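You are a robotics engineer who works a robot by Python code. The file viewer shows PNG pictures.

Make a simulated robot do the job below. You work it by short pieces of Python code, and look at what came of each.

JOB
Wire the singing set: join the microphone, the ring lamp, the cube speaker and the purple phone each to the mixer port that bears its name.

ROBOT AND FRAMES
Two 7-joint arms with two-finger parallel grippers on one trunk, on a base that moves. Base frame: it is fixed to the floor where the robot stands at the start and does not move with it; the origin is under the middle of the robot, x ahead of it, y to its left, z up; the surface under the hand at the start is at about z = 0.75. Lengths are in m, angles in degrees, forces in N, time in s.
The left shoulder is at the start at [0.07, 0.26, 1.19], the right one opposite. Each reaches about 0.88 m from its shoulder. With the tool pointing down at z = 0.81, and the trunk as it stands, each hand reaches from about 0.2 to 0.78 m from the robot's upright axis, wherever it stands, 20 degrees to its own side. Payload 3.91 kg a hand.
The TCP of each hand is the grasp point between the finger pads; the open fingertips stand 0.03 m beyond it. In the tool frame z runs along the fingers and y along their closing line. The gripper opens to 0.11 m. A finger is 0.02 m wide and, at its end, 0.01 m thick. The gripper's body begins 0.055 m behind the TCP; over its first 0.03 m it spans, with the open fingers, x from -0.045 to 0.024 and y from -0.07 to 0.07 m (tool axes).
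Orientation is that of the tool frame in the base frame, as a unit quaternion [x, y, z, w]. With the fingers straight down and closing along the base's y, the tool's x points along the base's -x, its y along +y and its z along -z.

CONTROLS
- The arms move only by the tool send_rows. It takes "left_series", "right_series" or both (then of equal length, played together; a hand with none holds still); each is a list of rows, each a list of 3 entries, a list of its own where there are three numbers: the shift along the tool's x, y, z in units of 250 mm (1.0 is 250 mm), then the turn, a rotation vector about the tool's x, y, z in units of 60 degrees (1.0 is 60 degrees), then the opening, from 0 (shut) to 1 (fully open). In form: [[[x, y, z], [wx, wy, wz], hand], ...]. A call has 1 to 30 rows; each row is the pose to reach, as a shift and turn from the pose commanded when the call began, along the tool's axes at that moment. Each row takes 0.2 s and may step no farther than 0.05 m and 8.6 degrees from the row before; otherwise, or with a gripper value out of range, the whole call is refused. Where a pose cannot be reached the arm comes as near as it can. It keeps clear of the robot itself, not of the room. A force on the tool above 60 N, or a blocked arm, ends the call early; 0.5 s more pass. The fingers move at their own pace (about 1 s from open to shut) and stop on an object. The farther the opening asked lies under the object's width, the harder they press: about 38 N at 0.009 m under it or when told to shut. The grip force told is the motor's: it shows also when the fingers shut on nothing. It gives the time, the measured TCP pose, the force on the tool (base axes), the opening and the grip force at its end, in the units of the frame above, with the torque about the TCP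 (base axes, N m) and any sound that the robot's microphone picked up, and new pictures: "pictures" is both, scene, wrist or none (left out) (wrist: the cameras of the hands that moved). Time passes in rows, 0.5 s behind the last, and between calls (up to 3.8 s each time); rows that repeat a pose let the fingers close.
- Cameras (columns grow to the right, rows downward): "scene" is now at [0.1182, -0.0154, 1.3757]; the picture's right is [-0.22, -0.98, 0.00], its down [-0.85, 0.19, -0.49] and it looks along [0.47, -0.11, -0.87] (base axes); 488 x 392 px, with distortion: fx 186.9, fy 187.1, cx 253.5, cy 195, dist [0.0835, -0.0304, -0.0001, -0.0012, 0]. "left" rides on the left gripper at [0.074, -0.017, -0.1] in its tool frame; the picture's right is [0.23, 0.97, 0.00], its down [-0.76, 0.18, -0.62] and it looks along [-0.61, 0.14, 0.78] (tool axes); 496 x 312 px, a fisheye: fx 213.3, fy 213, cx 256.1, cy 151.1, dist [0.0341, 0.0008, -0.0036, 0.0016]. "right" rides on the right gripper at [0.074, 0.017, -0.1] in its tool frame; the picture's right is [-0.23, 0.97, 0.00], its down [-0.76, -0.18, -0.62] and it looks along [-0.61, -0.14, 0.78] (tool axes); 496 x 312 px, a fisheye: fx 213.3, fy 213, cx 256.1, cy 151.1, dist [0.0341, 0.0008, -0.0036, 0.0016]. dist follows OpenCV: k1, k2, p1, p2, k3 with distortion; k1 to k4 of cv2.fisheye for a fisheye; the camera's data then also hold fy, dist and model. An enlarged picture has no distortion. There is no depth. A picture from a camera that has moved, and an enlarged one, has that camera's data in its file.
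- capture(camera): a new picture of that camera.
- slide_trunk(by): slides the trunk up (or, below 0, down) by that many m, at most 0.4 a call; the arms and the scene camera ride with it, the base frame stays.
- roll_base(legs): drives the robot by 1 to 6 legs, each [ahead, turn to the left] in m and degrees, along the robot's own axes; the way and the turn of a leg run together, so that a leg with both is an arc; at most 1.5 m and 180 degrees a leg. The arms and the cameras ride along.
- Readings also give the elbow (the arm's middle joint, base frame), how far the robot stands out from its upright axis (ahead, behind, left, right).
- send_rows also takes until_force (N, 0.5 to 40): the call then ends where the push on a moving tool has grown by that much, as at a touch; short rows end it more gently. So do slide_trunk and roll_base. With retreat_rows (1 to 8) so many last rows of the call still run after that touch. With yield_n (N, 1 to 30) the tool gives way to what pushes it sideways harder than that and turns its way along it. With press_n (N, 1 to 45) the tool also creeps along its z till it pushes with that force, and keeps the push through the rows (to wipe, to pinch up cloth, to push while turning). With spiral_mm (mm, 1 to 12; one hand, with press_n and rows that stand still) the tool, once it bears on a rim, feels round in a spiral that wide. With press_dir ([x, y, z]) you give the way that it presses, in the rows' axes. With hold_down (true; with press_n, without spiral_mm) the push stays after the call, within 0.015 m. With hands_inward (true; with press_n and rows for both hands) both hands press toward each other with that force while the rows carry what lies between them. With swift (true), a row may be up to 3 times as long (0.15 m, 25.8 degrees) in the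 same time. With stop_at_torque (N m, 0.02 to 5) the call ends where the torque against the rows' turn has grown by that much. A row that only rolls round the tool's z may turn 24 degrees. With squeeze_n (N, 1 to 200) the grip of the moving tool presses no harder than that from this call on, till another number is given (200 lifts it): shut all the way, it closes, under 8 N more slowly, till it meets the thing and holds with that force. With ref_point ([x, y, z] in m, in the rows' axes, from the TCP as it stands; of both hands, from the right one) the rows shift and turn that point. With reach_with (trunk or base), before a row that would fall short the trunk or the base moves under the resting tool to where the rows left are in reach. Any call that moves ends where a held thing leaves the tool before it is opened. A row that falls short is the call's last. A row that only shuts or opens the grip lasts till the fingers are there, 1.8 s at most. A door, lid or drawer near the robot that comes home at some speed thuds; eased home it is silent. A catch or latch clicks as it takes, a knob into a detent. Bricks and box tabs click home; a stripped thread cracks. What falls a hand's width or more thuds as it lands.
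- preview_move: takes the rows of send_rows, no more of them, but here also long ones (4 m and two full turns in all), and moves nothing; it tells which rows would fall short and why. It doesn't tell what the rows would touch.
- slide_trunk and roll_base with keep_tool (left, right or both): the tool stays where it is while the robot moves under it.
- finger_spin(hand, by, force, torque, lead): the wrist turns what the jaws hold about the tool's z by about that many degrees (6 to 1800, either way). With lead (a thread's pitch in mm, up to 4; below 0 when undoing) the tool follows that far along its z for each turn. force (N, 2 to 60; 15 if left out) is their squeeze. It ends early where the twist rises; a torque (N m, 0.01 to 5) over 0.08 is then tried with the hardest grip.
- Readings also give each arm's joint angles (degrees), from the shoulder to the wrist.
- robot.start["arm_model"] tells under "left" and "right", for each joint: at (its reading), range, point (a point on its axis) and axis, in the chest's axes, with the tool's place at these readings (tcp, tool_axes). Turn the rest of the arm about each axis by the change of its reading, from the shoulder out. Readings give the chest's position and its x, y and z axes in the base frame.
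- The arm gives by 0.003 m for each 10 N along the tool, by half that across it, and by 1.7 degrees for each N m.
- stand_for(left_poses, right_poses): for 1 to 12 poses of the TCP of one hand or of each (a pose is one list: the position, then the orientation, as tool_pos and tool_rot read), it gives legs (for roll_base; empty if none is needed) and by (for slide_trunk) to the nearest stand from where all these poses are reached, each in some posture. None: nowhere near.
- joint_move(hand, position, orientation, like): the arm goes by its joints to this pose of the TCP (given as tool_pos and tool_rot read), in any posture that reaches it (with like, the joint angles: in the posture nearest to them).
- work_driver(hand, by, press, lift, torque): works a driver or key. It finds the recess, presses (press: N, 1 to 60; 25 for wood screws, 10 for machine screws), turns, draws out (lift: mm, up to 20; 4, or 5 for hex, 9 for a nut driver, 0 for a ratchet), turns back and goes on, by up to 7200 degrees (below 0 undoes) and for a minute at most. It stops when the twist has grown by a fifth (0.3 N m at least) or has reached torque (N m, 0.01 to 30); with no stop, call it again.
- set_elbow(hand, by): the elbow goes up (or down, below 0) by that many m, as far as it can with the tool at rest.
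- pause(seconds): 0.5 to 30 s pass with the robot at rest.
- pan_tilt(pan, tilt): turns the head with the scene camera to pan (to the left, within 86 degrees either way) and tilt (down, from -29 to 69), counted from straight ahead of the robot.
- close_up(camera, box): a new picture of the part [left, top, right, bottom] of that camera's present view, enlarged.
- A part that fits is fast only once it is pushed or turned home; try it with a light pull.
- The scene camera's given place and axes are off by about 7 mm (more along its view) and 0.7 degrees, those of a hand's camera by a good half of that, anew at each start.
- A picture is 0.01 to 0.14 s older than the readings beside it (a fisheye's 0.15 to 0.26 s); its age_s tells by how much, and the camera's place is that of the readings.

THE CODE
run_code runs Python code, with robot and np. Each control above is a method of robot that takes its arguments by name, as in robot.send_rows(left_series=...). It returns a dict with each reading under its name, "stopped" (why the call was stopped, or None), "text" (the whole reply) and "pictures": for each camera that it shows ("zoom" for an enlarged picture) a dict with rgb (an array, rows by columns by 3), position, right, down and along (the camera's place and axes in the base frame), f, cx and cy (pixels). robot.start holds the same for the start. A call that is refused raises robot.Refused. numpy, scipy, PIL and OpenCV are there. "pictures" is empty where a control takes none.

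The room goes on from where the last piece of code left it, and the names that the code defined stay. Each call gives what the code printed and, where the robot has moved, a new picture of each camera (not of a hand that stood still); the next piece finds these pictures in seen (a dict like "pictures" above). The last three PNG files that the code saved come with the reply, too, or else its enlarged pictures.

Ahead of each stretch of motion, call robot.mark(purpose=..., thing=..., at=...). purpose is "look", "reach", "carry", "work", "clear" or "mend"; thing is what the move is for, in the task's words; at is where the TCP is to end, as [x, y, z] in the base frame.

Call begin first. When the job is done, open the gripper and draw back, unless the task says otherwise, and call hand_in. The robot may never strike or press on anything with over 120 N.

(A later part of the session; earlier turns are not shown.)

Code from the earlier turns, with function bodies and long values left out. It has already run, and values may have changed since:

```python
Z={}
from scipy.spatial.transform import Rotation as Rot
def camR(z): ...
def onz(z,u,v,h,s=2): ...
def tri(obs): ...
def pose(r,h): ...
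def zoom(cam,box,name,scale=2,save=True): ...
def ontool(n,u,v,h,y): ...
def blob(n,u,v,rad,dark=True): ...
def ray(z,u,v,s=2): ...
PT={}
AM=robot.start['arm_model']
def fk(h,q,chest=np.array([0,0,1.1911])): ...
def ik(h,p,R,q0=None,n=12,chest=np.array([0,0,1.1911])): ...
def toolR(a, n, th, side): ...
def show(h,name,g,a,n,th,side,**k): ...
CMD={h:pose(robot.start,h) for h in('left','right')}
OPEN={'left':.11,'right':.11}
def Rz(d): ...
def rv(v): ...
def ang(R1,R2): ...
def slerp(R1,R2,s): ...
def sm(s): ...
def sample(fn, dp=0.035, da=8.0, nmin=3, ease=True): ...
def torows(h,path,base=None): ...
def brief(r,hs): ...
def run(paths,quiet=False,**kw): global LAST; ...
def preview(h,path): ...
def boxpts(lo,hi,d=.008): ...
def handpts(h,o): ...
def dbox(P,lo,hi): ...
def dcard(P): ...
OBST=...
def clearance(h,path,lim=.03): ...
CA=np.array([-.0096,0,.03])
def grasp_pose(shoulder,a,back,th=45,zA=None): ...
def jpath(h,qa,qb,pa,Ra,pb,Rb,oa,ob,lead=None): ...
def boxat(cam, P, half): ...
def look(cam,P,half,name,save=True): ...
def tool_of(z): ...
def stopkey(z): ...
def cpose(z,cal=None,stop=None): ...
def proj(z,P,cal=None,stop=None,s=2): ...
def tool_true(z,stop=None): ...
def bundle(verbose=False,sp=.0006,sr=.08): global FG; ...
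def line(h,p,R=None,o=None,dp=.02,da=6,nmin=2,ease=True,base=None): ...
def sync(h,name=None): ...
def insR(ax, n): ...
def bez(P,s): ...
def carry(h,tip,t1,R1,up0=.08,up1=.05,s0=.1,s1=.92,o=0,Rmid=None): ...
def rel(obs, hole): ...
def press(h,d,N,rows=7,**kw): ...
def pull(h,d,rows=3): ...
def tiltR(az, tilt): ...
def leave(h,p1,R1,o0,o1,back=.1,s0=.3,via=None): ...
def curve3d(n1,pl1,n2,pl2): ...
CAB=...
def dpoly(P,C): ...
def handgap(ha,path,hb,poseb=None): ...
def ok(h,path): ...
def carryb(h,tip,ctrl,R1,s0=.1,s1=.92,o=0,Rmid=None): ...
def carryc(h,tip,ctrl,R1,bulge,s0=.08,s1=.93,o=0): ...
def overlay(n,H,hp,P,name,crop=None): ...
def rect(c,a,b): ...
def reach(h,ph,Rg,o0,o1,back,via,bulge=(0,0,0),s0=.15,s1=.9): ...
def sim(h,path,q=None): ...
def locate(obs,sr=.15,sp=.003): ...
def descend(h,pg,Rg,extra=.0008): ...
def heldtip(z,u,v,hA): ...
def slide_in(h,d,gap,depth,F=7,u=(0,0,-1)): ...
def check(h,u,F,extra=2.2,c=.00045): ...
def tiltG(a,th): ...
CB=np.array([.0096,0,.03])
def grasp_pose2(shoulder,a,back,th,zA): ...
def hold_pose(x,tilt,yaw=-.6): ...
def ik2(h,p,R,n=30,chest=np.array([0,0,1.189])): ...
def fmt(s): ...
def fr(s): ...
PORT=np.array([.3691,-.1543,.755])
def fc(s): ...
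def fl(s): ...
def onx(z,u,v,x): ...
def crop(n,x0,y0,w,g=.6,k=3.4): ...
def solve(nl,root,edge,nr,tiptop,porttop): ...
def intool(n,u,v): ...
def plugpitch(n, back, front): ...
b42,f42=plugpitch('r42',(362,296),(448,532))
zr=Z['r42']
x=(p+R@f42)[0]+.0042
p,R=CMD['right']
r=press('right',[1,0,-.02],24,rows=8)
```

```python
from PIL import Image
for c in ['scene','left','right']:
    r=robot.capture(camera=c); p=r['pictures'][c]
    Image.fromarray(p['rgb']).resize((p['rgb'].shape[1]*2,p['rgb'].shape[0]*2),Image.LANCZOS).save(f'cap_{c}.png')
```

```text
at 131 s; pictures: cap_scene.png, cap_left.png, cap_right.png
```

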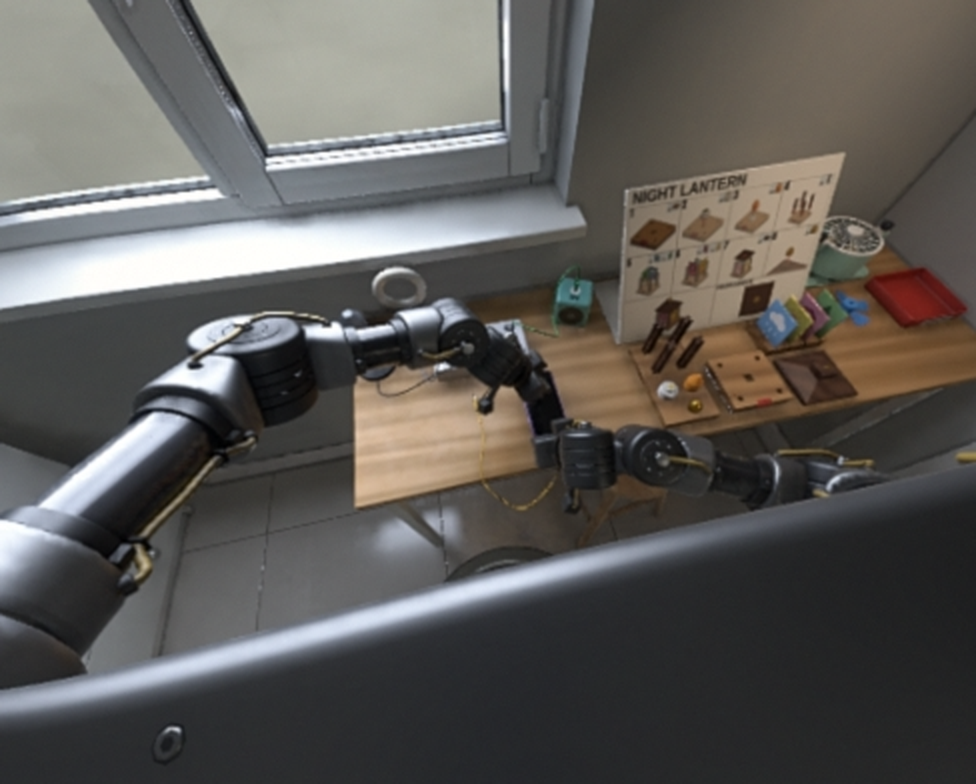

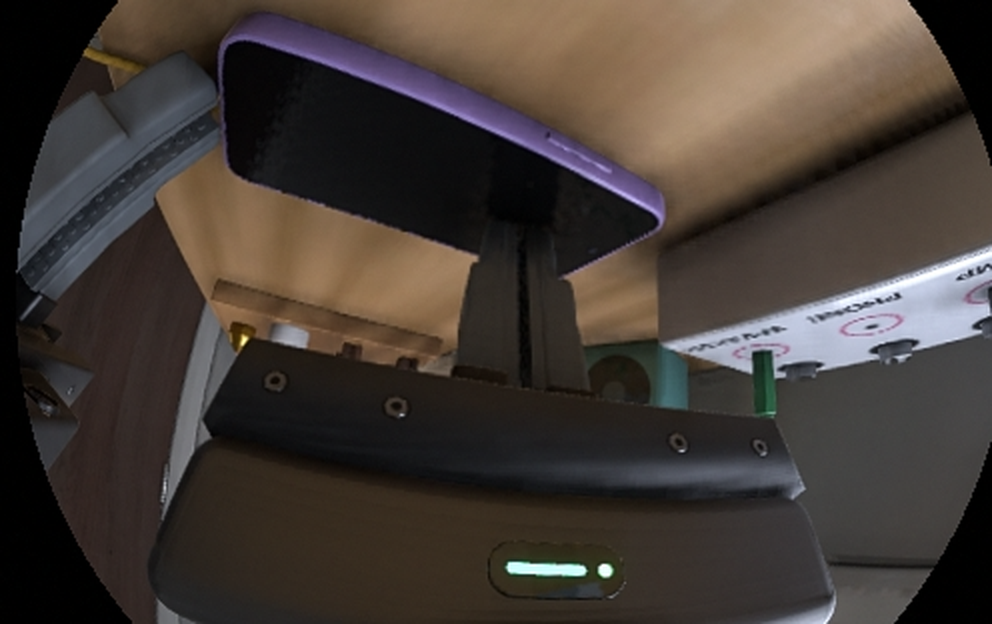

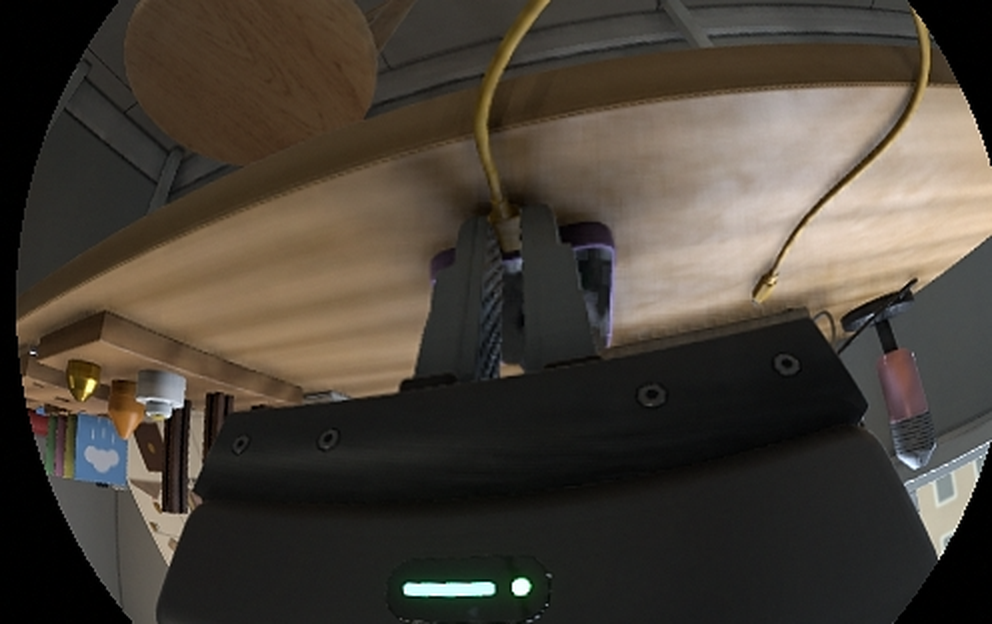

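```python
p,R=CMD['right']
robot.mark(purpose='work',thing='USB-C plug in the purple phone: light pull check',at=[float(x) for x in p+np.array([-.006,0,0])])
ds=[.0015,.0035,.0055,.007]+list(np.arange(.0078,.0205,.0008))
r=run({'right':[(p+np.array([-d,0,0]),R,0) for d in ds]},until_force=2.5)
print(r['text'])
z=zoom('right',[215,70,315,150],'uc_pull')
z=zoom('left',[60,10,160,100],'uc_pull_l')
```

```text
right t 132.0 p [ 0.3591 -0.1544  0.7824] off [0. 0. 0.] 0.0 F [-3.9, 0.7, -0.4] T [-0.05, 0.17, 0.01] open 0.0093 grip 38.0 q [13.9, 33.3, -62.4, 124.2, -18.6, -87.6, 85.9] elb [0.1645, -0.4435, 0.9381]
  stopped: stopped in row 1 (right hand): the force on the tool changed by as much as was asked; the commanded pose now lies on the row's line, as far along as the tool got {'left_still pressing with': 26, "right joints allow a turn about the tool's z of": [100.0, -280.0], 'stopped in row 1 (right hand)': "the force on the tool changed by as much as was asked; the commanded pose now lies on the row's line, as far along as the tool got"} | chest [-0.0023, 0.0007, 1.2548]
  > left_still pressing with: 26
  > right joints allow a turn about the tool's z of: [100.0, -280.0]
clock: 132.0
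left_tool_pos: [0.4859, -0.15, 0.7906]
left_tool_rot: [0.564, 0.782, -0.15, 0.221]
left_wrist_force: [6.8, 2.1, 27.9]
left_still pressing with: 26
left_torque: [-0.1, -0.27, 0.09]
left_opening: 0.0013
left_grasp_force: 0.2
left_joint angles: [63.4, -4.0, -99.3, 71.6, -40.8, -21.7, 79.9]
left_elbow: [0.4011, 0.2026, 1.0823]
right_tool_pos: [0.3591, -0.1544, 0.7824]
right_tool_rot: [0.0, 0.968, 0.001, 0.252]
right_wrist_force: [-3.9, 0.7, -0.4]
right_torque: [-0.05, 0.17, 0.01]
right_opening: 0.0093
right_grasp_force: 38.0
right_joint angles: [13.9, 33.3, -62.4, 124.2, -18.6, -87.6, 85.9]
right_elbow: [0.1645, -0.4435, 0.9381]
right joints allow a turn about the tool's z of: [100.0, -280.0]
trunk travel left (down, up): [-0.766, 0.174]
robot x, y, heading: [0.0005, -0.0003, 0.0]
stands out: [0.535, 0.284, 0.323, 0.521]
chest position: [-0.0023, 0.0007, 1.2548]
chest axes: [[1.0, 0.0002, 0.0024], [-0.0002, 1.0, -0.0006], [-0.0024, 0.0006, 1.0]]
head pan, tilt: [-12.8, 60.9]
stopped in row 1 (right hand): the force on the tool changed by as much as was asked; the commanded pose now lies on the row's line, as far along as the tool got
at 132 s; pictures: scene, uc_pull.png, uc_pull_l.png
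```

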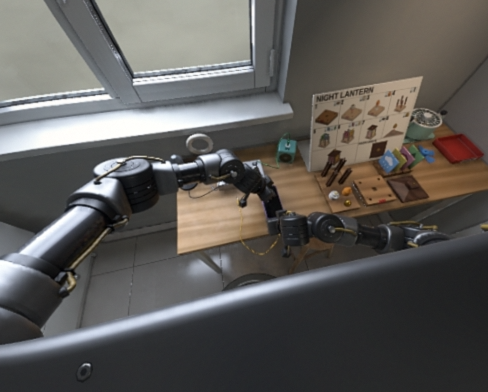

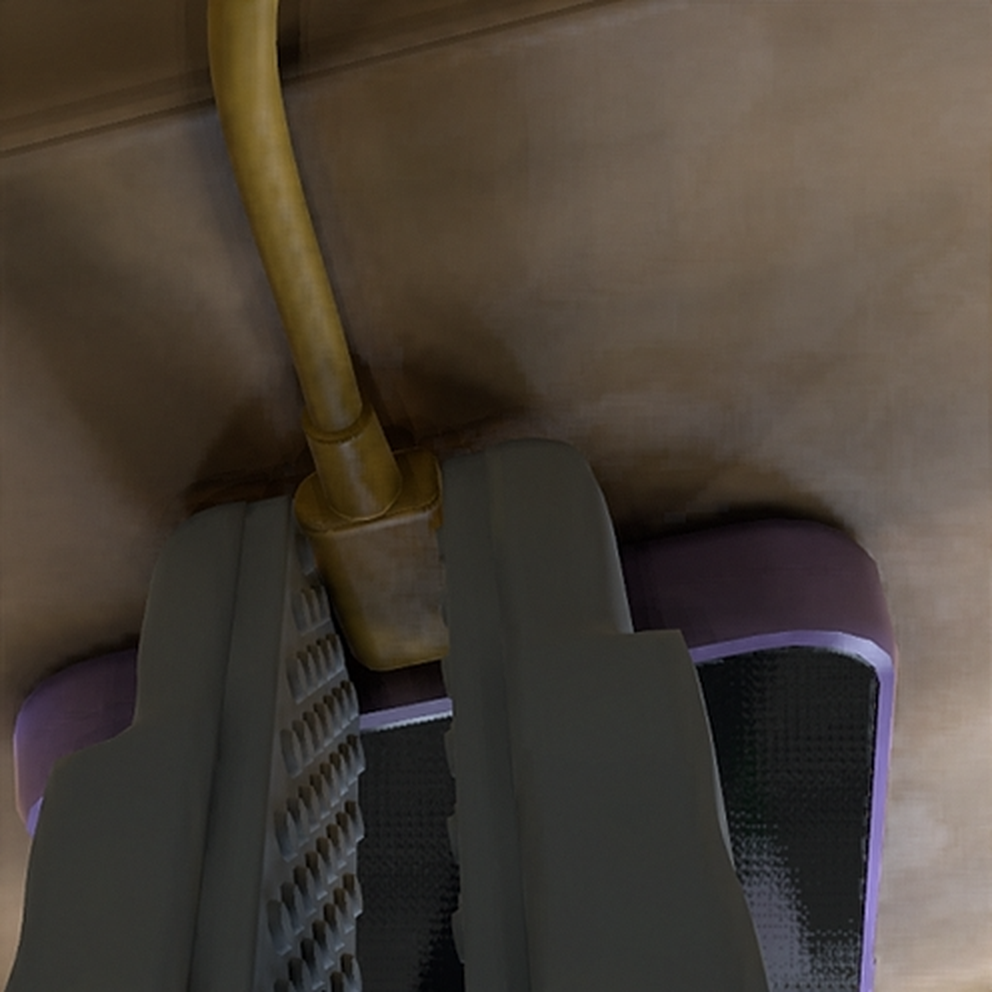

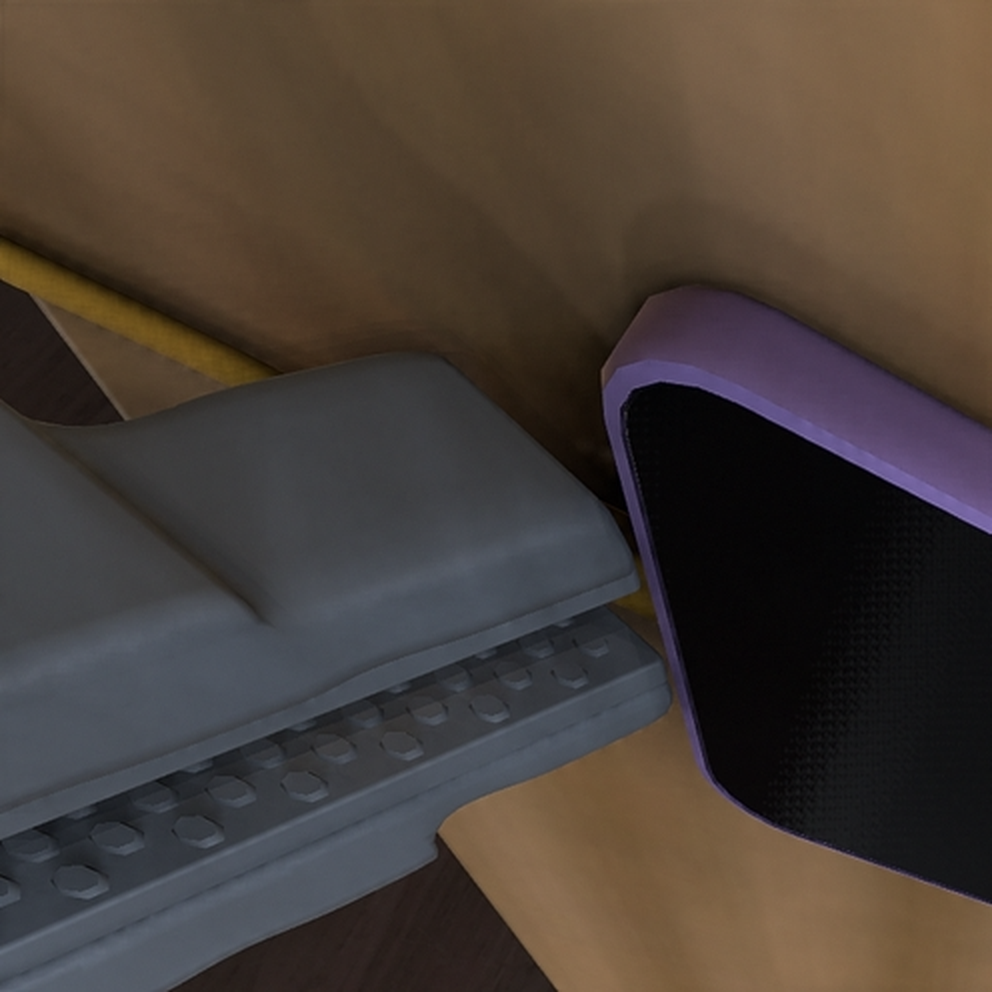

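```python
p,R=CMD['right']
ds=[.0007,.0014,.002,.0026,.003,.003,.003]
r=run({'right':[(p+np.array([-d,0,0]),R,0) for d in ds]},until_force=7)
print(r['left_wrist_force'],r.get('right_mean force'))
z=zoom('right',[215,70,315,150],'uc_pull2')
```

```text
right t 133.6 p [ 0.3594 -0.1543  0.7825] off [3.3 0.1 0.1] 0.65 F [0.2, -0.2, -3.7] T [0.02, 0.16, -0.02] open 0.0093 grip 38.0 q [15.8, 33.9, -65.0, 124.3, -19.7, -87.9, 89.2] elb [0.1722, -0.4482, 0.9429]
  stopped: None {'left_mean force': [6.34, 0.92, 26.16], 'left_still pressing with': 26, 'right_mean force': [-1.56, 0.33, -2.63], "right joints allow a turn about the tool's z of": [90.0, -280.0]} | chest [-0.0027, 0.0005, 1.2562]
  > left_mean force: [6.34, 0.92, 26.16]
  > left_still pressing with: 26
  > right_mean force: [-1.56, 0.33, -2.63]
  > right joints allow a turn about the tool's z of: [90.0, -280.0]
[5.1, 3.5, 29.9] [-1.56, 0.33, -2.63]
at 134 s; pictures: scene, uc_pull2.png
```

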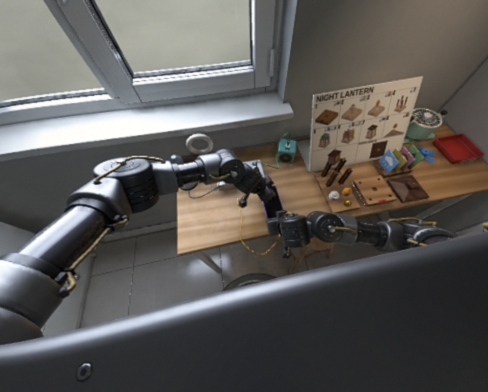

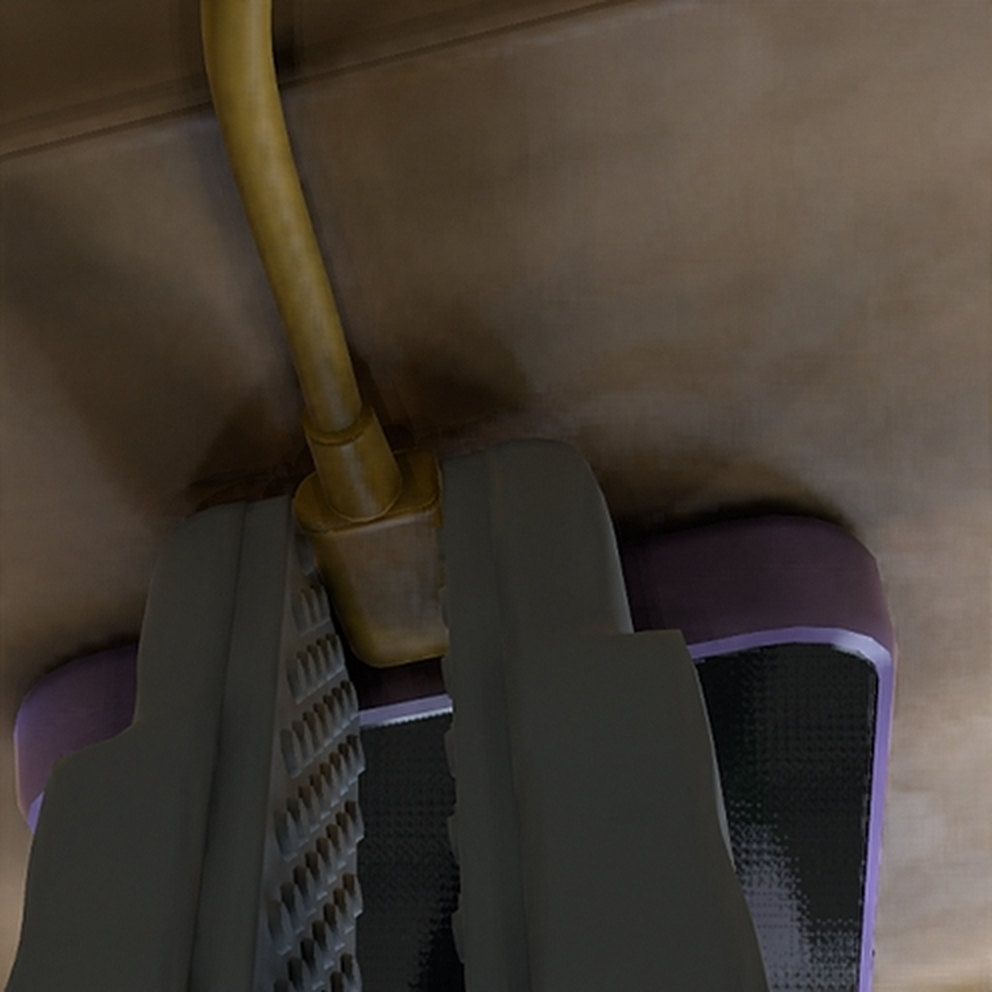

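```python
p,R=CMD['right']
ds=[.0008,.0016,.0022,.0026,.0026,.0026]
r=run({'right':[(p+np.array([-d,0,-d*.15]),R,0) for d in ds]},until_force=4.5)
print(r['left_wrist_force'],r.get('right_mean force'))
z=zoom('right',[215,70,315,150],'uc_pull3')
```

```text
right t 134.9 p [ 0.3568 -0.1545  0.7834] off [0. 0. 0.] 0.0 F [-1.6, -1.2, -0.7] T [-0.05, 0.06, -0.02] open 0.0093 grip 37.7 q [15.8, 34.0, -65.1, 124.5, -19.7, -88.1, 89.3] elb [0.1684, -0.4489, 0.945]
  stopped: stopped in row 4 (right hand): the force on the tool changed by as much as was asked; the commanded pose now lies on the row's line, as far along as the tool got {'left_still pressing with': 26, "right joints allow a turn about the tool's z of": [90.0, -280.0], 'stopped in row 4 (right hand)': "the force on the tool changed by as much as was asked; the commanded pose now lies on the row's line, as far along as the tool got"} | chest [-0.0029, 0.0005, 1.2561]
  > left_still pressing with: 26
  > right joints allow a turn about the tool's z of: [90.0, -280.0]
[4.1, 1.4, 27.2] None
at 135 s; pictures: scene, uc_pull3.png
```

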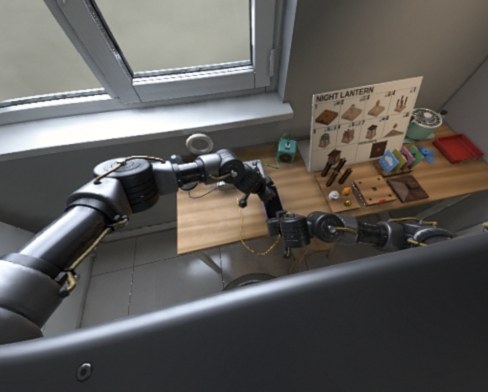

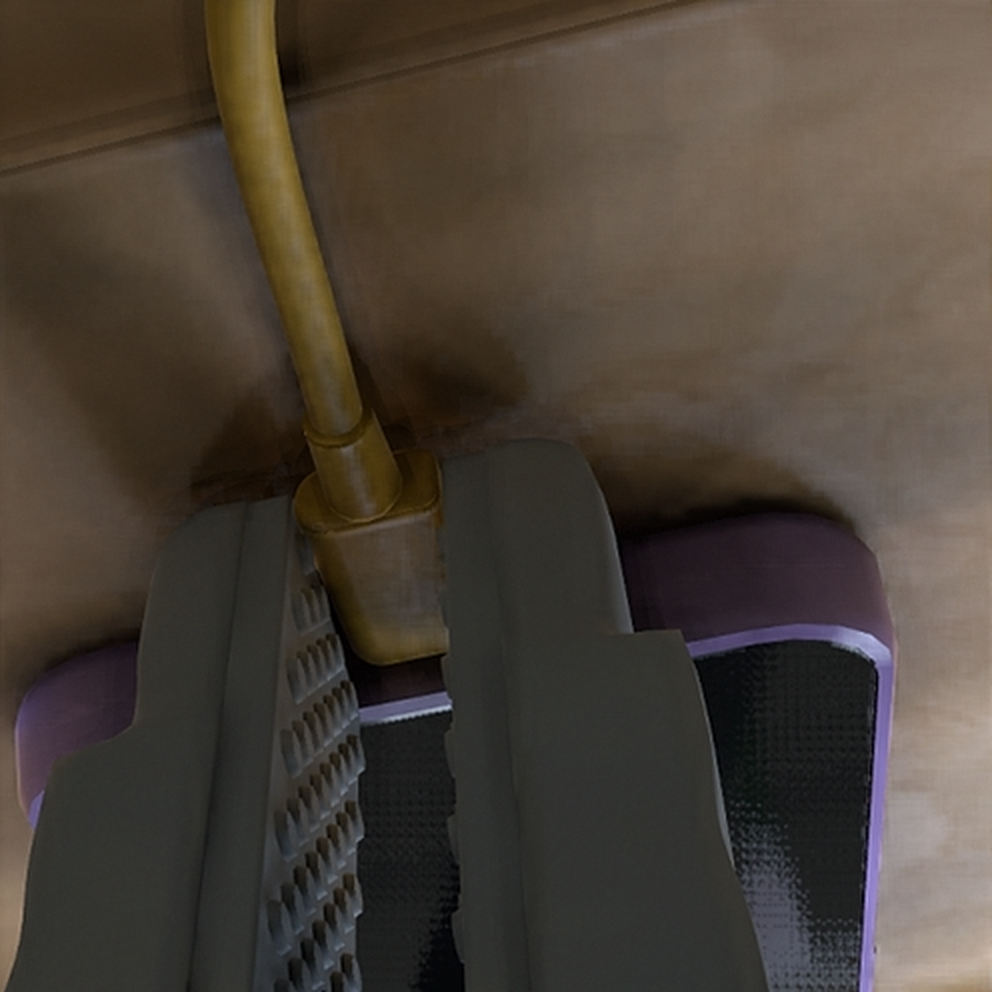

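```python
z=look('right',np.array([.50,-.012,.755]),30,'yj_r')
z=look('scene',np.array([.49,-.012,.755]),32,'yj_s')
print(CA,CB,OBST.keys(), type(CAB))
```

```text
[-0.0096  0.      0.03  ] [0.0096 0.     0.03  ] dict_keys(['table', 'mixer', 'knobs', 'mic', 'lamp', 'sill', 'spk', 'card', 'posts', 'phone', 'miccable', 'micplug', 'lampplug', 'grcable', 'grplug', 'lampcable']) <class 'list'>
at 135 s; pictures: yj_r.png, yj_s.png
```

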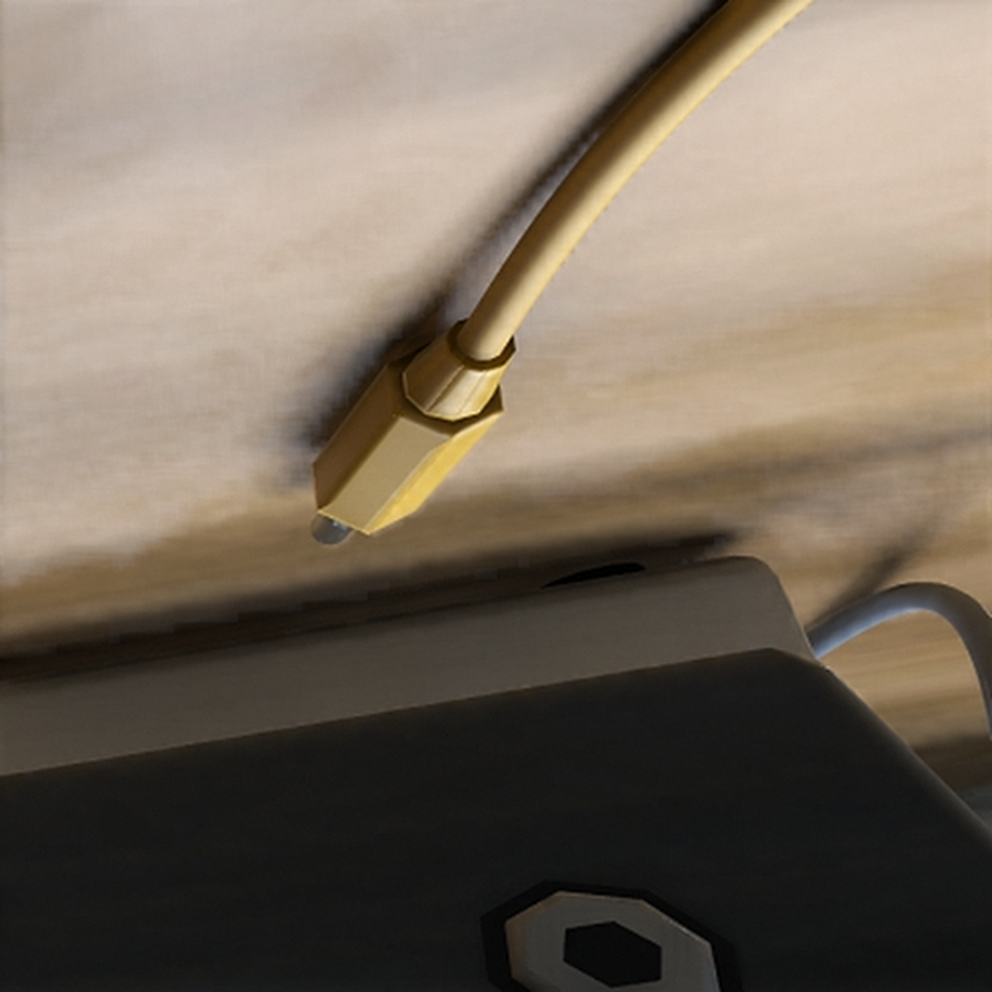

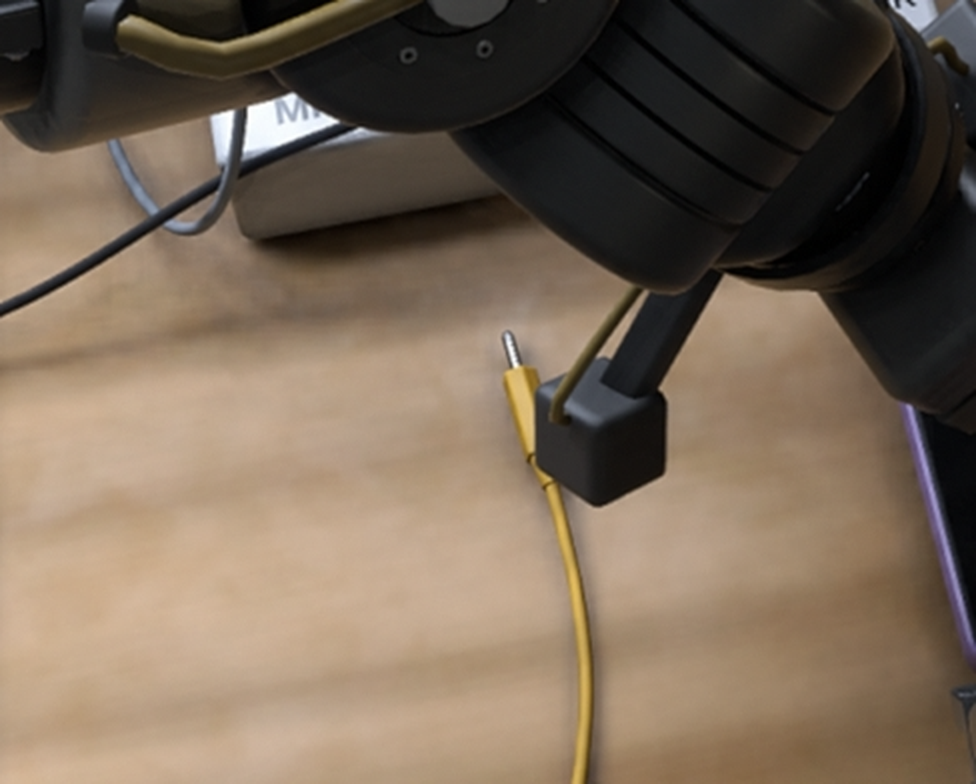

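```python
for nm,(u,v) in dict(tip=(507,332),sh=(519,372),back=(548,484)).items():
    print(nm,'scene on z',np.round(onz(Z['yj_s'],u,v,.7547),4))
print('tri tip',tri([('yj_s',507,332),('yj_r',327,533)]))
print('tri back',tri([('yj_s',548,484),('yj_r',484,343)]))
print('right on z',onz(Z['yj_r'],327,533,.7547),onz(Z['yj_r'],484,343,.7547))
print(Z['yj_r']['position'],Z['yj_s']['position'])
```

```text
tip scene on z [ 0.5073 -0.0209  0.7547]
sh scene on z [ 0.4945 -0.022   0.7547]
back scene on z [ 0.4597 -0.0238  0.7547]
tri tip (array([ 0.5075, -0.0206,  0.754 ]), [np.float64(0.3), np.float64(0.3)])
tri back (array([ 0.4602, -0.0238,  0.7538]), [np.float64(0.1), np.float64(0.1)])
right on z [ 0.5049 -0.0215  0.7547] [ 0.4579 -0.0251  0.7547]
[ 0.2434 -0.1383  0.8325] [ 0.1159 -0.0145  1.4418]
at 135 s; pictures: none, as the robot has not moved
```

```python
PT['yj_tip']=np.array([.5075,-.0208,.7545]);PT['yj_back']=np.array([.460,-.0238,.7542])
aJ=PT['yj_tip']-PT['yj_back'];aJ[2]=0;aJ/=np.linalg.norm(aJ)
shJ=PT['yj_tip']-aJ*.0138
pg,Rg=grasp_pose(shJ,aJ,.0172,45,zA=.7502)
ph=pg+np.array([0,0,.03])
print(np.round(pg,4),np.degrees(np.arctan2(aJ[1],aJ[0])))
print(AM['left']['range'])
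p,R=CMD['left']
for bulge in [(0,0,0),(0,15,0),(0,-15,0),(15,0,0),(-15,0,0)]:
    pathL=reach('left',ph,Rg,OPEN['left'],.026,.07,[ph+np.array([-.01,0,.07])],bulge=bulge,s0=.12,s1=.9)
    print(bulge,len(pathL),ok('left',pathL));clearance('left',pathL[3:])
    s=sim('left',pathL);print(np.round(s[-1][0]),max(x[2] for x in s))
ROB=tiltR(25,30);POB=np.array([.49,-.275,.89])
pr,Rr=CMD['right']
pathR=[(pr,Rr,.017),(pr,Rr,.024),(pr,Rr,.024)]+leave('right',POB,ROB,.024,.024,back=.10,s0=.3)
print(len(pathR),ok('right',pathR));clearance('right',pathR[6:])
```

```text
[ 0.4622 -0.0237  0.7782] 3.613880752003652
[[-66.0, 170.0], [-23.0, 147.0], [-147.0, 147.0], [2.0, 144.0], [-84.0, 84.0], [-115.0, 115.0], [-172.0, 172.0]]
(0, 0, 0) 20 every row is in reach
clearance {}
[  77.  -23. -135.   90.  -80.  -50.   43.] 0.005988430048927715
(0, 15, 0) 21 every row is in reach
clearance {}
[  77.  -23. -135.   90.  -80.  -50.   43.] 0.007688992375375473
(0, -15, 0) 21 every row is in reach
clearance {}
[  77.  -23. -134.   90.  -80.  -50.   43.] 0.01505184949261656
(15, 0, 0) 21 every row is in reach
clearance {}
[  77.  -23. -134.   90.  -80.  -50.   43.] 0.011441632843808261
(-15, 0, 0) 21 every row is in reach
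clearance {}
[  77.  -23. -135.   90.  -80.  -50.   43.] 0.0036696514646006482
15 every row is in reach
clearance {}
at 135 s; pictures: scene
```

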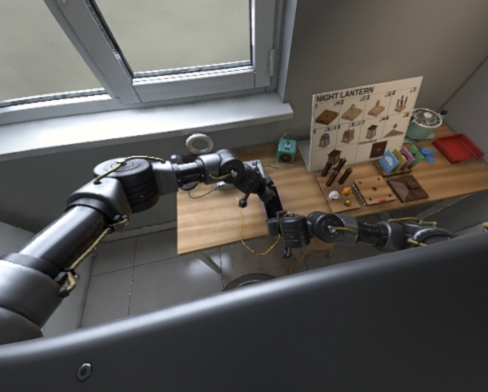

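```python
ax0=np.array([np.sin(np.pi/4),0,np.cos(np.pi/4)]);n0=np.array([np.cos(np.pi/4),0,-np.sin(np.pi/4)])
tip0=CA+ax0*.031+n0*.0044
H=PT['phone']
save=dict(CMD)
pathL=reach('left',ph,Rg,OPEN['left'],.026,.07,[ph+np.array([-.01,0,.07])],s0=.12,s1=.9)
for naz in (165,175,185):
  n=np.array([np.cos(np.radians(naz)),np.sin(np.radians(naz))]);R1=insR(ax0,n)
  print(naz,'turn',np.round(np.degrees(Rot.from_matrix(R1@Rg.T).as_rotvec())))
  for bulge in [(0,0,0),(22,-22,0),(0,25,0)]:
    CMD['left']=(pg,Rg);t0=pg+Rg@tip0
    pc=carryc('left',tip0,[t0+[0,0,.10],H+[-.03,-.005,.10],H+[0,0,.06],H+[0,0,.007]],R1,bulge)
    CMD['left']=save['left']
    allp=pathL[1::3]+[pathL[-1],(pg,Rg,.026)]+pc[1::2]+[pc[-1]]
    print(' ',bulge,len(pc),len(allp),ok('left',allp));clearance('left',pc[4:],.02)
    mid=pc[len(pc)//2][1];print('   mid a',np.round(mid@ax0,2),'tool z',np.round(mid[:,2],2))
    handgap('left',pc,'right',(POB,ROB))
CMD.update(save)
```

```text
165 turn [-118.   12.  117.]
  (0, 0, 0) 26 23 every row is in reach
clearance {('body', 'lampcable'): (-0.0007, 21), ('body', 'miccable'): (0.0106, 21)}
   mid a [ 0.47  0.65 -0.59] tool z [ 0.62 -0.07 -0.78]
hand gap 0.061 19
  (22, -22, 0) 28 24 left hand would fall short: row 13, 14, 15, 16, 17, 18, 19, 20, 21, 22, 23, 24 (row 13: the arm would meet the other arm; short by 0.014 m and 12.0 degrees; another posture of the arm reaches the last pose; with reach_with the robot looks for a place from which the rows are in reach)
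clearance {('body', 'lampcable'): (-0.0007, 23), ('body', 'miccable'): (0.0106, 23)}
   mid a [ 0.53  0.8  -0.29] tool z [ 0.86  0.14 -0.49]
hand gap 0.038 11
  (0, 25, 0) 28 24 every row is in reach
clearance {('body', 'lampcable'): (-0.0007, 23), ('body', 'miccable'): (0.0106, 23)}
   mid a [ 0.2   0.66 -0.73] tool z [ 0.24 -0.07 -0.97]
hand gap 0.068 7
175 turn [-123.    1.  123.]
  (0, 0, 0) 27 23 every row is in reach
clearance {('body', 'lampcable'): (0.0097, 22), ('body', 'miccable'): (0.0184, 22)}
   mid a [ 0.47  0.7  -0.53] tool z [ 0.67 -0.01 -0.74]
hand gap 0.046 20
  (22, -22, 0) 29 24 left hand would fall short: row 13, 14, 15, 16, 17, 18, 19, 20, 21, 22, 23, 24 (row 13: the arm would meet the other arm; short by 0.018 m and 15.0 degrees; another posture of the arm reaches the last pose; with reach_with the robot looks for a place from which the rows are in reach)
clearance {('body', 'lampcable'): (0.0097, 24), ('body', 'miccable'): (0.0184, 24)}
   mid a [ 0.52  0.83 -0.2 ] tool z [ 0.89  0.2  -0.41]
hand gap 0.033 23
  (0, 25, 0) 29 24 every row is in reach
clearance {('body', 'lampcable'): (0.0097, 24), ('body', 'miccable'): (0.0184, 24)}
   mid a [ 0.21  0.7  -0.68] tool z [ 0.29 -0.01 -0.96]
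hand gap 0.058 18
185 turn [ 126.   10. -127.]
  (0, 0, 0) 28 24 every row is in reach
clearance {}
   mid a [ 0.51 -0.67 -0.55] tool z [ 0.7   0.05 -0.71]
hand gap 0.034 17
  (22, -22, 0) 29 24 left hand would fall short: row 15, 16, 17, 18, 19, 20 (row 15: the arm would meet the other arm; short by 0.008 m and 12.0 degrees; another posture of the arm reaches the last pose; with reach_with the robot looks for a place from which the rows are in reach)
clearance {}
   mid a [ 0.79 -0.5  -0.35] tool z [ 0.9   0.26 -0.34]
hand gap 0.029 15
  (0, 25, 0) 29 24 every row is in reach
clearance {}
   mid a [ 0.29 -0.67 -0.69] tool z [ 0.33  0.05 -0.94]
hand gap 0.034 21
at 135 s; pictures: scene
```

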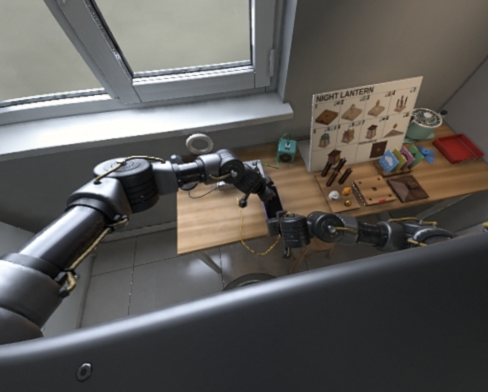

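```python
ROB=tiltR(25,30);POB=np.array([.475,-.305,.90])
pr,Rr=CMD['right']
pathR=[(pr,Rr,.017),(pr,Rr,.024),(pr,Rr,.024)]+leave('right',POB,ROB,.024,.024,back=.12,s0=.3)
print(len(pathR),ok('right',pathR));clearance('right',pathR[6:],.05)
pathL=reach('left',ph,Rg,OPEN['left'],.026,.07,[ph+np.array([-.01,0,.07])],s0=.12,s1=.9)
pl,Rl=CMD['left']
fullL=[(pl,Rl,OPEN['left'])]*5+pathL
fullR=pathR+[pathR[-1]]*(len(fullL)-len(pathR))
g=[]
from scipy.spatial import cKDTree
for (a,Ra,oa),(b,Rb,ob) in zip(fullL,fullR):
    A=np.vstack(list(handpts('left',oa).values()))@Ra.T+a;B=np.vstack(list(handpts('right',ob).values()))@Rb.T+b
    g.append(cKDTree(B).query(A)[0].min())
print(np.round(g,3))
print(robot.preview_move(left_series=torows('left',fullL),right_series=torows('right',fullR))['text'].split('\n')[:3])
```

```text
16 every row is in reach
clearance {}
[0.024 0.024 0.024 0.026 0.029 0.033 0.033 0.028 0.021 0.041 0.063 0.079 0.089 0.091 0.092 0.096 0.098 0.104 0.113 0.123 0.134 0.139 0.145 0.153 0.156]
['every row is in reach']
at 135 s; pictures: scene
```

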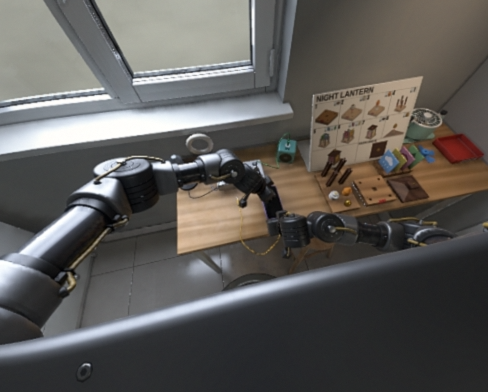

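```python
fullL=[(pl,Rl,OPEN['left'])]*3+pathL
fullR=pathR+[pathR[-1]]*(len(fullL)-len(pathR))
g=[]
for (a,Ra,oa),(b,Rb,ob) in zip(fullL,fullR):
    A=np.vstack(list(handpts('left',oa).values()))@Ra.T+a;B=np.vstack(list(handpts('right',ob).values()))@Rb.T+b
    g.append(cKDTree(B).query(A)[0].min())
print(np.round(g,3))
t=robot.preview_move(left_series=torows('left',fullL),right_series=torows('right',fullR))['text'].split('\n')[0];print(t)
assert min(g)>.02 and 'every' in t
robot.mark(purpose='clear',thing='USB-C plug in the purple phone',at=[float(x) for x in POB])
run({'right':fullR[:3]},quiet=True)
robot.mark(purpose='reach',thing="yellow lead's jack plug",at=[float(x) for x in ph])
r=run({'left':fullL[3:],'right':fullR[3:]})
z=look('left',np.array([.485,-.022,.755]),45,'yj_l')
z=look('right',np.array([.485,-.022,.765]),30,'yj_r2')
```

```text
[0.024 0.024 0.024 0.026 0.029 0.034 0.028 0.016 0.032 0.053 0.068 0.076 0.076 0.078 0.09  0.104 0.113 0.123 0.134 0.139 0.145 0.153 0.156]
every row is in reach
Traceback (most recent call last):
  File "code116", line 9, in <module>
    assert min(g)>.02 and 'every' in t
           ^^^^^^^^^^^^^^^^^^^^^^^^^^^
AssertionError
at 135 s; pictures: scene
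```

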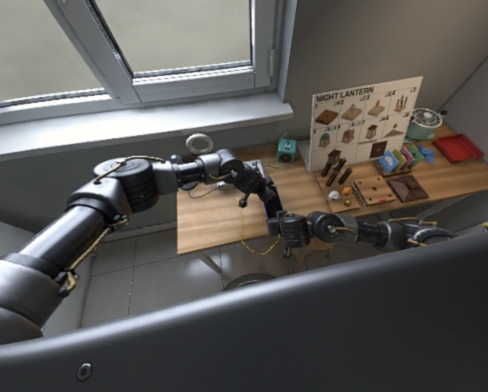

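```python
pathR=[(pr,Rr,.017),(pr,Rr,.024),(pr,Rr,.024)]+leave('right',POB,ROB,.024,.024,back=.11,s0=.45,via=[np.array([.34,-.28,.90])])
fullL=[(pl,Rl,OPEN['left'])]*4+pathL
fullR=pathR+[pathR[-1]]*(len(fullL)-len(pathR))
g=[]
for (a,Ra,oa),(b,Rb,ob) in zip(fullL,fullR):
    A=np.vstack(list(handpts('left',oa).values()))@Ra.T+a;B=np.vstack(list(handpts('right',ob).values()))@Rb.T+b
    g.append(cKDTree(B).query(A)[0].min())
print(np.round(g,3));print([np.round(x[0]-pr,3).tolist() for x in pathR[3:7]])
t=robot.preview_move(left_series=torows('left',fullL),right_series=torows('right',fullR))['text'].split('\n')[0];print(t)
assert min(g)>.022 and 'every' in t
robot.mark(purpose='clear',thing='USB-C plug in the purple phone',at=[float(x) for x in POB])
run({'right':fullR[:3]},quiet=True)
robot.mark(purpose='reach',thing="yellow lead's jack plug",at=[float(x) for x in ph])
r=run({'left':fullL[3:],'right':fullR[3:]})
z=look('left',np.array([.485,-.022,.755]),45,'yj_l')
z=look('right',np.array([.485,-.022,.765]),30,'yj_r2')
```

```text
[0.024 0.024 0.024 0.026 0.031 0.039 0.044 0.038 0.039 0.06  0.082 0.095 0.1   0.095 0.09  0.094 0.104 0.113 0.123 0.134 0.139 0.145 0.153 0.156]
[[-0.005, -0.0, 0.008], [-0.013, -0.003, 0.025], [-0.021, -0.011, 0.045], [-0.024, -0.025, 0.064]]
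right hand would fall short: row 13, 14, 15, 16, 17, 18, 19, 20, 21, 22, 23, 24 (row 13: the arm would meet the robot's body; short by 0.015 m and 3.0 degrees; another posture of the arm reaches the last pose; with reach_with the robot looks for a place from which the rows are in reach)
Traceback (most recent call last):
  File "code117", line 10, in <module>
    assert min(g)>.022 and 'every' in t
           ^^^^^^^^^^^^^^^^^^^^^^^^^^^^
AssertionError
at 135 s; pictures: scene
```

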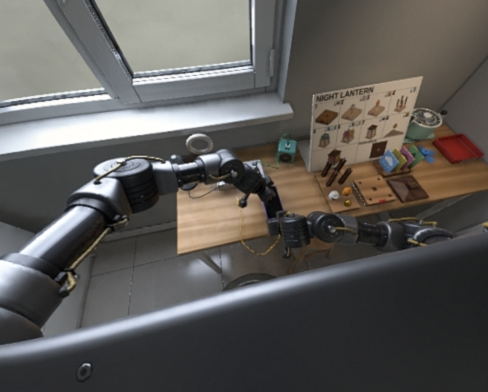

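```python
def gaps(fullL,fullR):
    g=[]
    for (a,Ra,oa),(b,Rb,ob) in zip(fullL,fullR):
        A=np.vstack(list(handpts('left',oa).values()))@Ra.T+a;B=np.vstack(list(handpts('right',ob).values()))@Rb.T+b
        g.append(cKDTree(B).query(A)[0].min())
    return np.array(g)
cands=[]
for az,tl,via,s0 in [(25,30,[.36,-.24,.90],.3),(25,30,[.38,-.25,.90],.3),(30,25,[.36,-.25,.90],.25),(35,25,[.36,-.26,.90],.25),(25,30,[.36,-.21,.90],.3)]:
    Rb_=tiltR(az,tl)
    pR=[(pr,Rr,.017),(pr,Rr,.024),(pr,Rr,.024)]+leave('right',POB,Rb_,.024,.024,back=.11,s0=s0,via=[np.array(via)])
    fL=[(pl,Rl,OPEN['left'])]*5+pathL;fR=pR+[pR[-1]]*(len(fL)-len(pR))
    t=robot.preview_move(left_series=torows('left',fL),right_series=torows('right',fR))['text'].split('\n')[0]
    print(az,tl,via,s0,np.round(gaps(fL,fR)[4:].min(),3),t[:130]);cands.append((fL,fR,Rb_))
```

```text
25 30 [0.36, -0.24, 0.9] 0.3 0.031 right hand would fall short: row 12, 13, 14, 15, 16, 17, 18, 19, 20, 21, 22, 23, 24, 25 (row 12: the arm would meet the robot's bo
25 30 [0.38, -0.25, 0.9] 0.3 0.026 right hand would fall short: row 12, 13, 14, 15, 16, 17, 18, 19, 20, 21, 22, 23, 24, 25 (row 12: the arm would meet the robot's bo
30 25 [0.36, -0.25, 0.9] 0.25 0.031 right hand would fall short: row 11, 12, 13, 14, 15, 16, 17, 18, 19, 20, 21, 22, 23, 24, 25 (row 11: the arm would meet the robot'
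35 25 [0.36, -0.26, 0.9] 0.25 0.031 right hand would fall short: row 11, 12, 13, 14, 15, 16, 17, 18, 19, 20, 21, 22, 23, 24, 25 (row 11: the arm would meet the robot'
25 30 [0.36, -0.21, 0.9] 0.3 0.024 right hand would fall short: row 12, 13, 14, 15, 16, 17, 18, 19, 20, 21, 22, 23, 24, 25 (row 12: the arm would meet the robot's bo
at 135 s; pictures: scene
```

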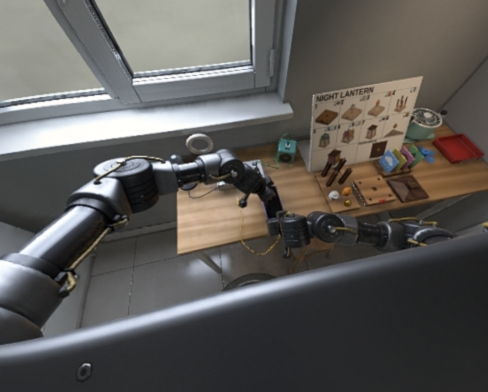

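```python
cands=[]
for az,tl,P_,via,s0 in [(25,42,[.49,-.30,.915],[.35,-.26,.90],.2),(20,40,[.49,-.30,.915],[.35,-.26,.90],.2),(25,48,[.50,-.30,.92],[.35,-.27,.90],.15),(15,38,[.49,-.30,.91],[.35,-.27,.90],.2)]:
    Rb_=tiltR(az,tl);P_=np.array(P_)
    pR=[(pr,Rr,.017),(pr,Rr,.024),(pr,Rr,.024)]+leave('right',P_,Rb_,.024,.024,back=.11,s0=s0,via=[np.array(via)])
    fL=[(pl,Rl,OPEN['left'])]*5+pathL;fR=pR+[pR[-1]]*(len(fL)-len(pR))
    t=robot.preview_move(left_series=torows('left',fL),right_series=torows('right',fR))['text'].split('\n')[0]
    print(az,tl,via,s0,np.round(gaps(fL,fR)[4:].min(),3),t[:160]);cands.append((fL,fR,P_,Rb_));clearance('right',pR[6:],.04)
```

```text
25 42 [0.35, -0.26, 0.9] 0.2 0.031 every row is in reach
clearance {}
20 40 [0.35, -0.26, 0.9] 0.2 0.031 every row is in reach
clearance {}
25 48 [0.35, -0.27, 0.9] 0.15 0.031 every row is in reach
clearance {}
15 38 [0.35, -0.27, 0.9] 0.2 0.031 every row is in reach
clearance {}
at 135 s; pictures: scene
```

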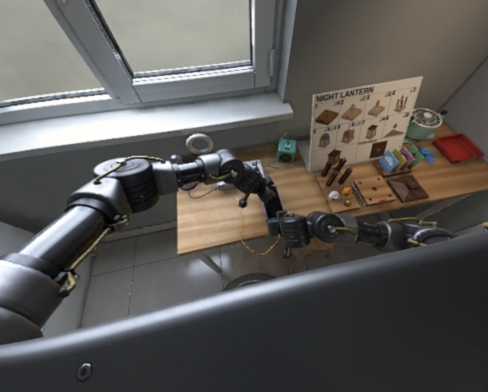

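```python
fullL,fullR,POB,ROB=cands[0]
robot.mark(purpose='clear',thing='USB-C plug in the purple phone',at=[float(x) for x in POB])
run({'right':fullR[:3]},quiet=True)
robot.mark(purpose='reach',thing="yellow lead's jack plug",at=[float(x) for x in ph])
r=run({'left':fullL[3:],'right':fullR[3:]})
z=look('left',np.array([.485,-.022,.755]),45,'yj_l')
z=look('right',np.array([.485,-.022,.765]),30,'yj_r2')
z=look('scene',np.array([.38,-.154,.755]),32,'uc_s')
```

```text
left t 142.0 p [ 0.4605 -0.022   0.7968] off [ -1.7   1.7 -11.4] 1.31 F [0.1, 0.0, -0.4] T [0.01, 0.03, -0.03] open 0.0257 grip 0.0 q [75.3, -22.1, -134.0, 88.2, -79.1, -50.3, 39.6] elb [0.3955, 0.0972, 1.1455]
right t 142.0 p [ 0.489  -0.3007  0.9155] off [-1.  -0.7  0.5] 0.51 F [-0.2, 0.1, -0.5] T [-0.02, 0.03, -0.01] open 0.0244 grip 0.1 q [11.7, 4.9, -0.6, 123.9, 77.2, -111.2, -92.4] elb [0.1781, -0.2955, 0.8925]
  stopped: None {"left joints allow a turn about the tool's z of": [210.0, -130.0], "right joints allow a turn about the tool's z of": [20.0, -80.0]} | chest [0.0003, -0.0005, 1.2553]
  > left joints allow a turn about the tool's z of: [210.0, -130.0]
  > right joints allow a turn about the tool's z of: [20.0, -80.0]
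at 142 s; pictures: scene, right, left, yj_l.png, yj_r2.png, uc_s.png
```

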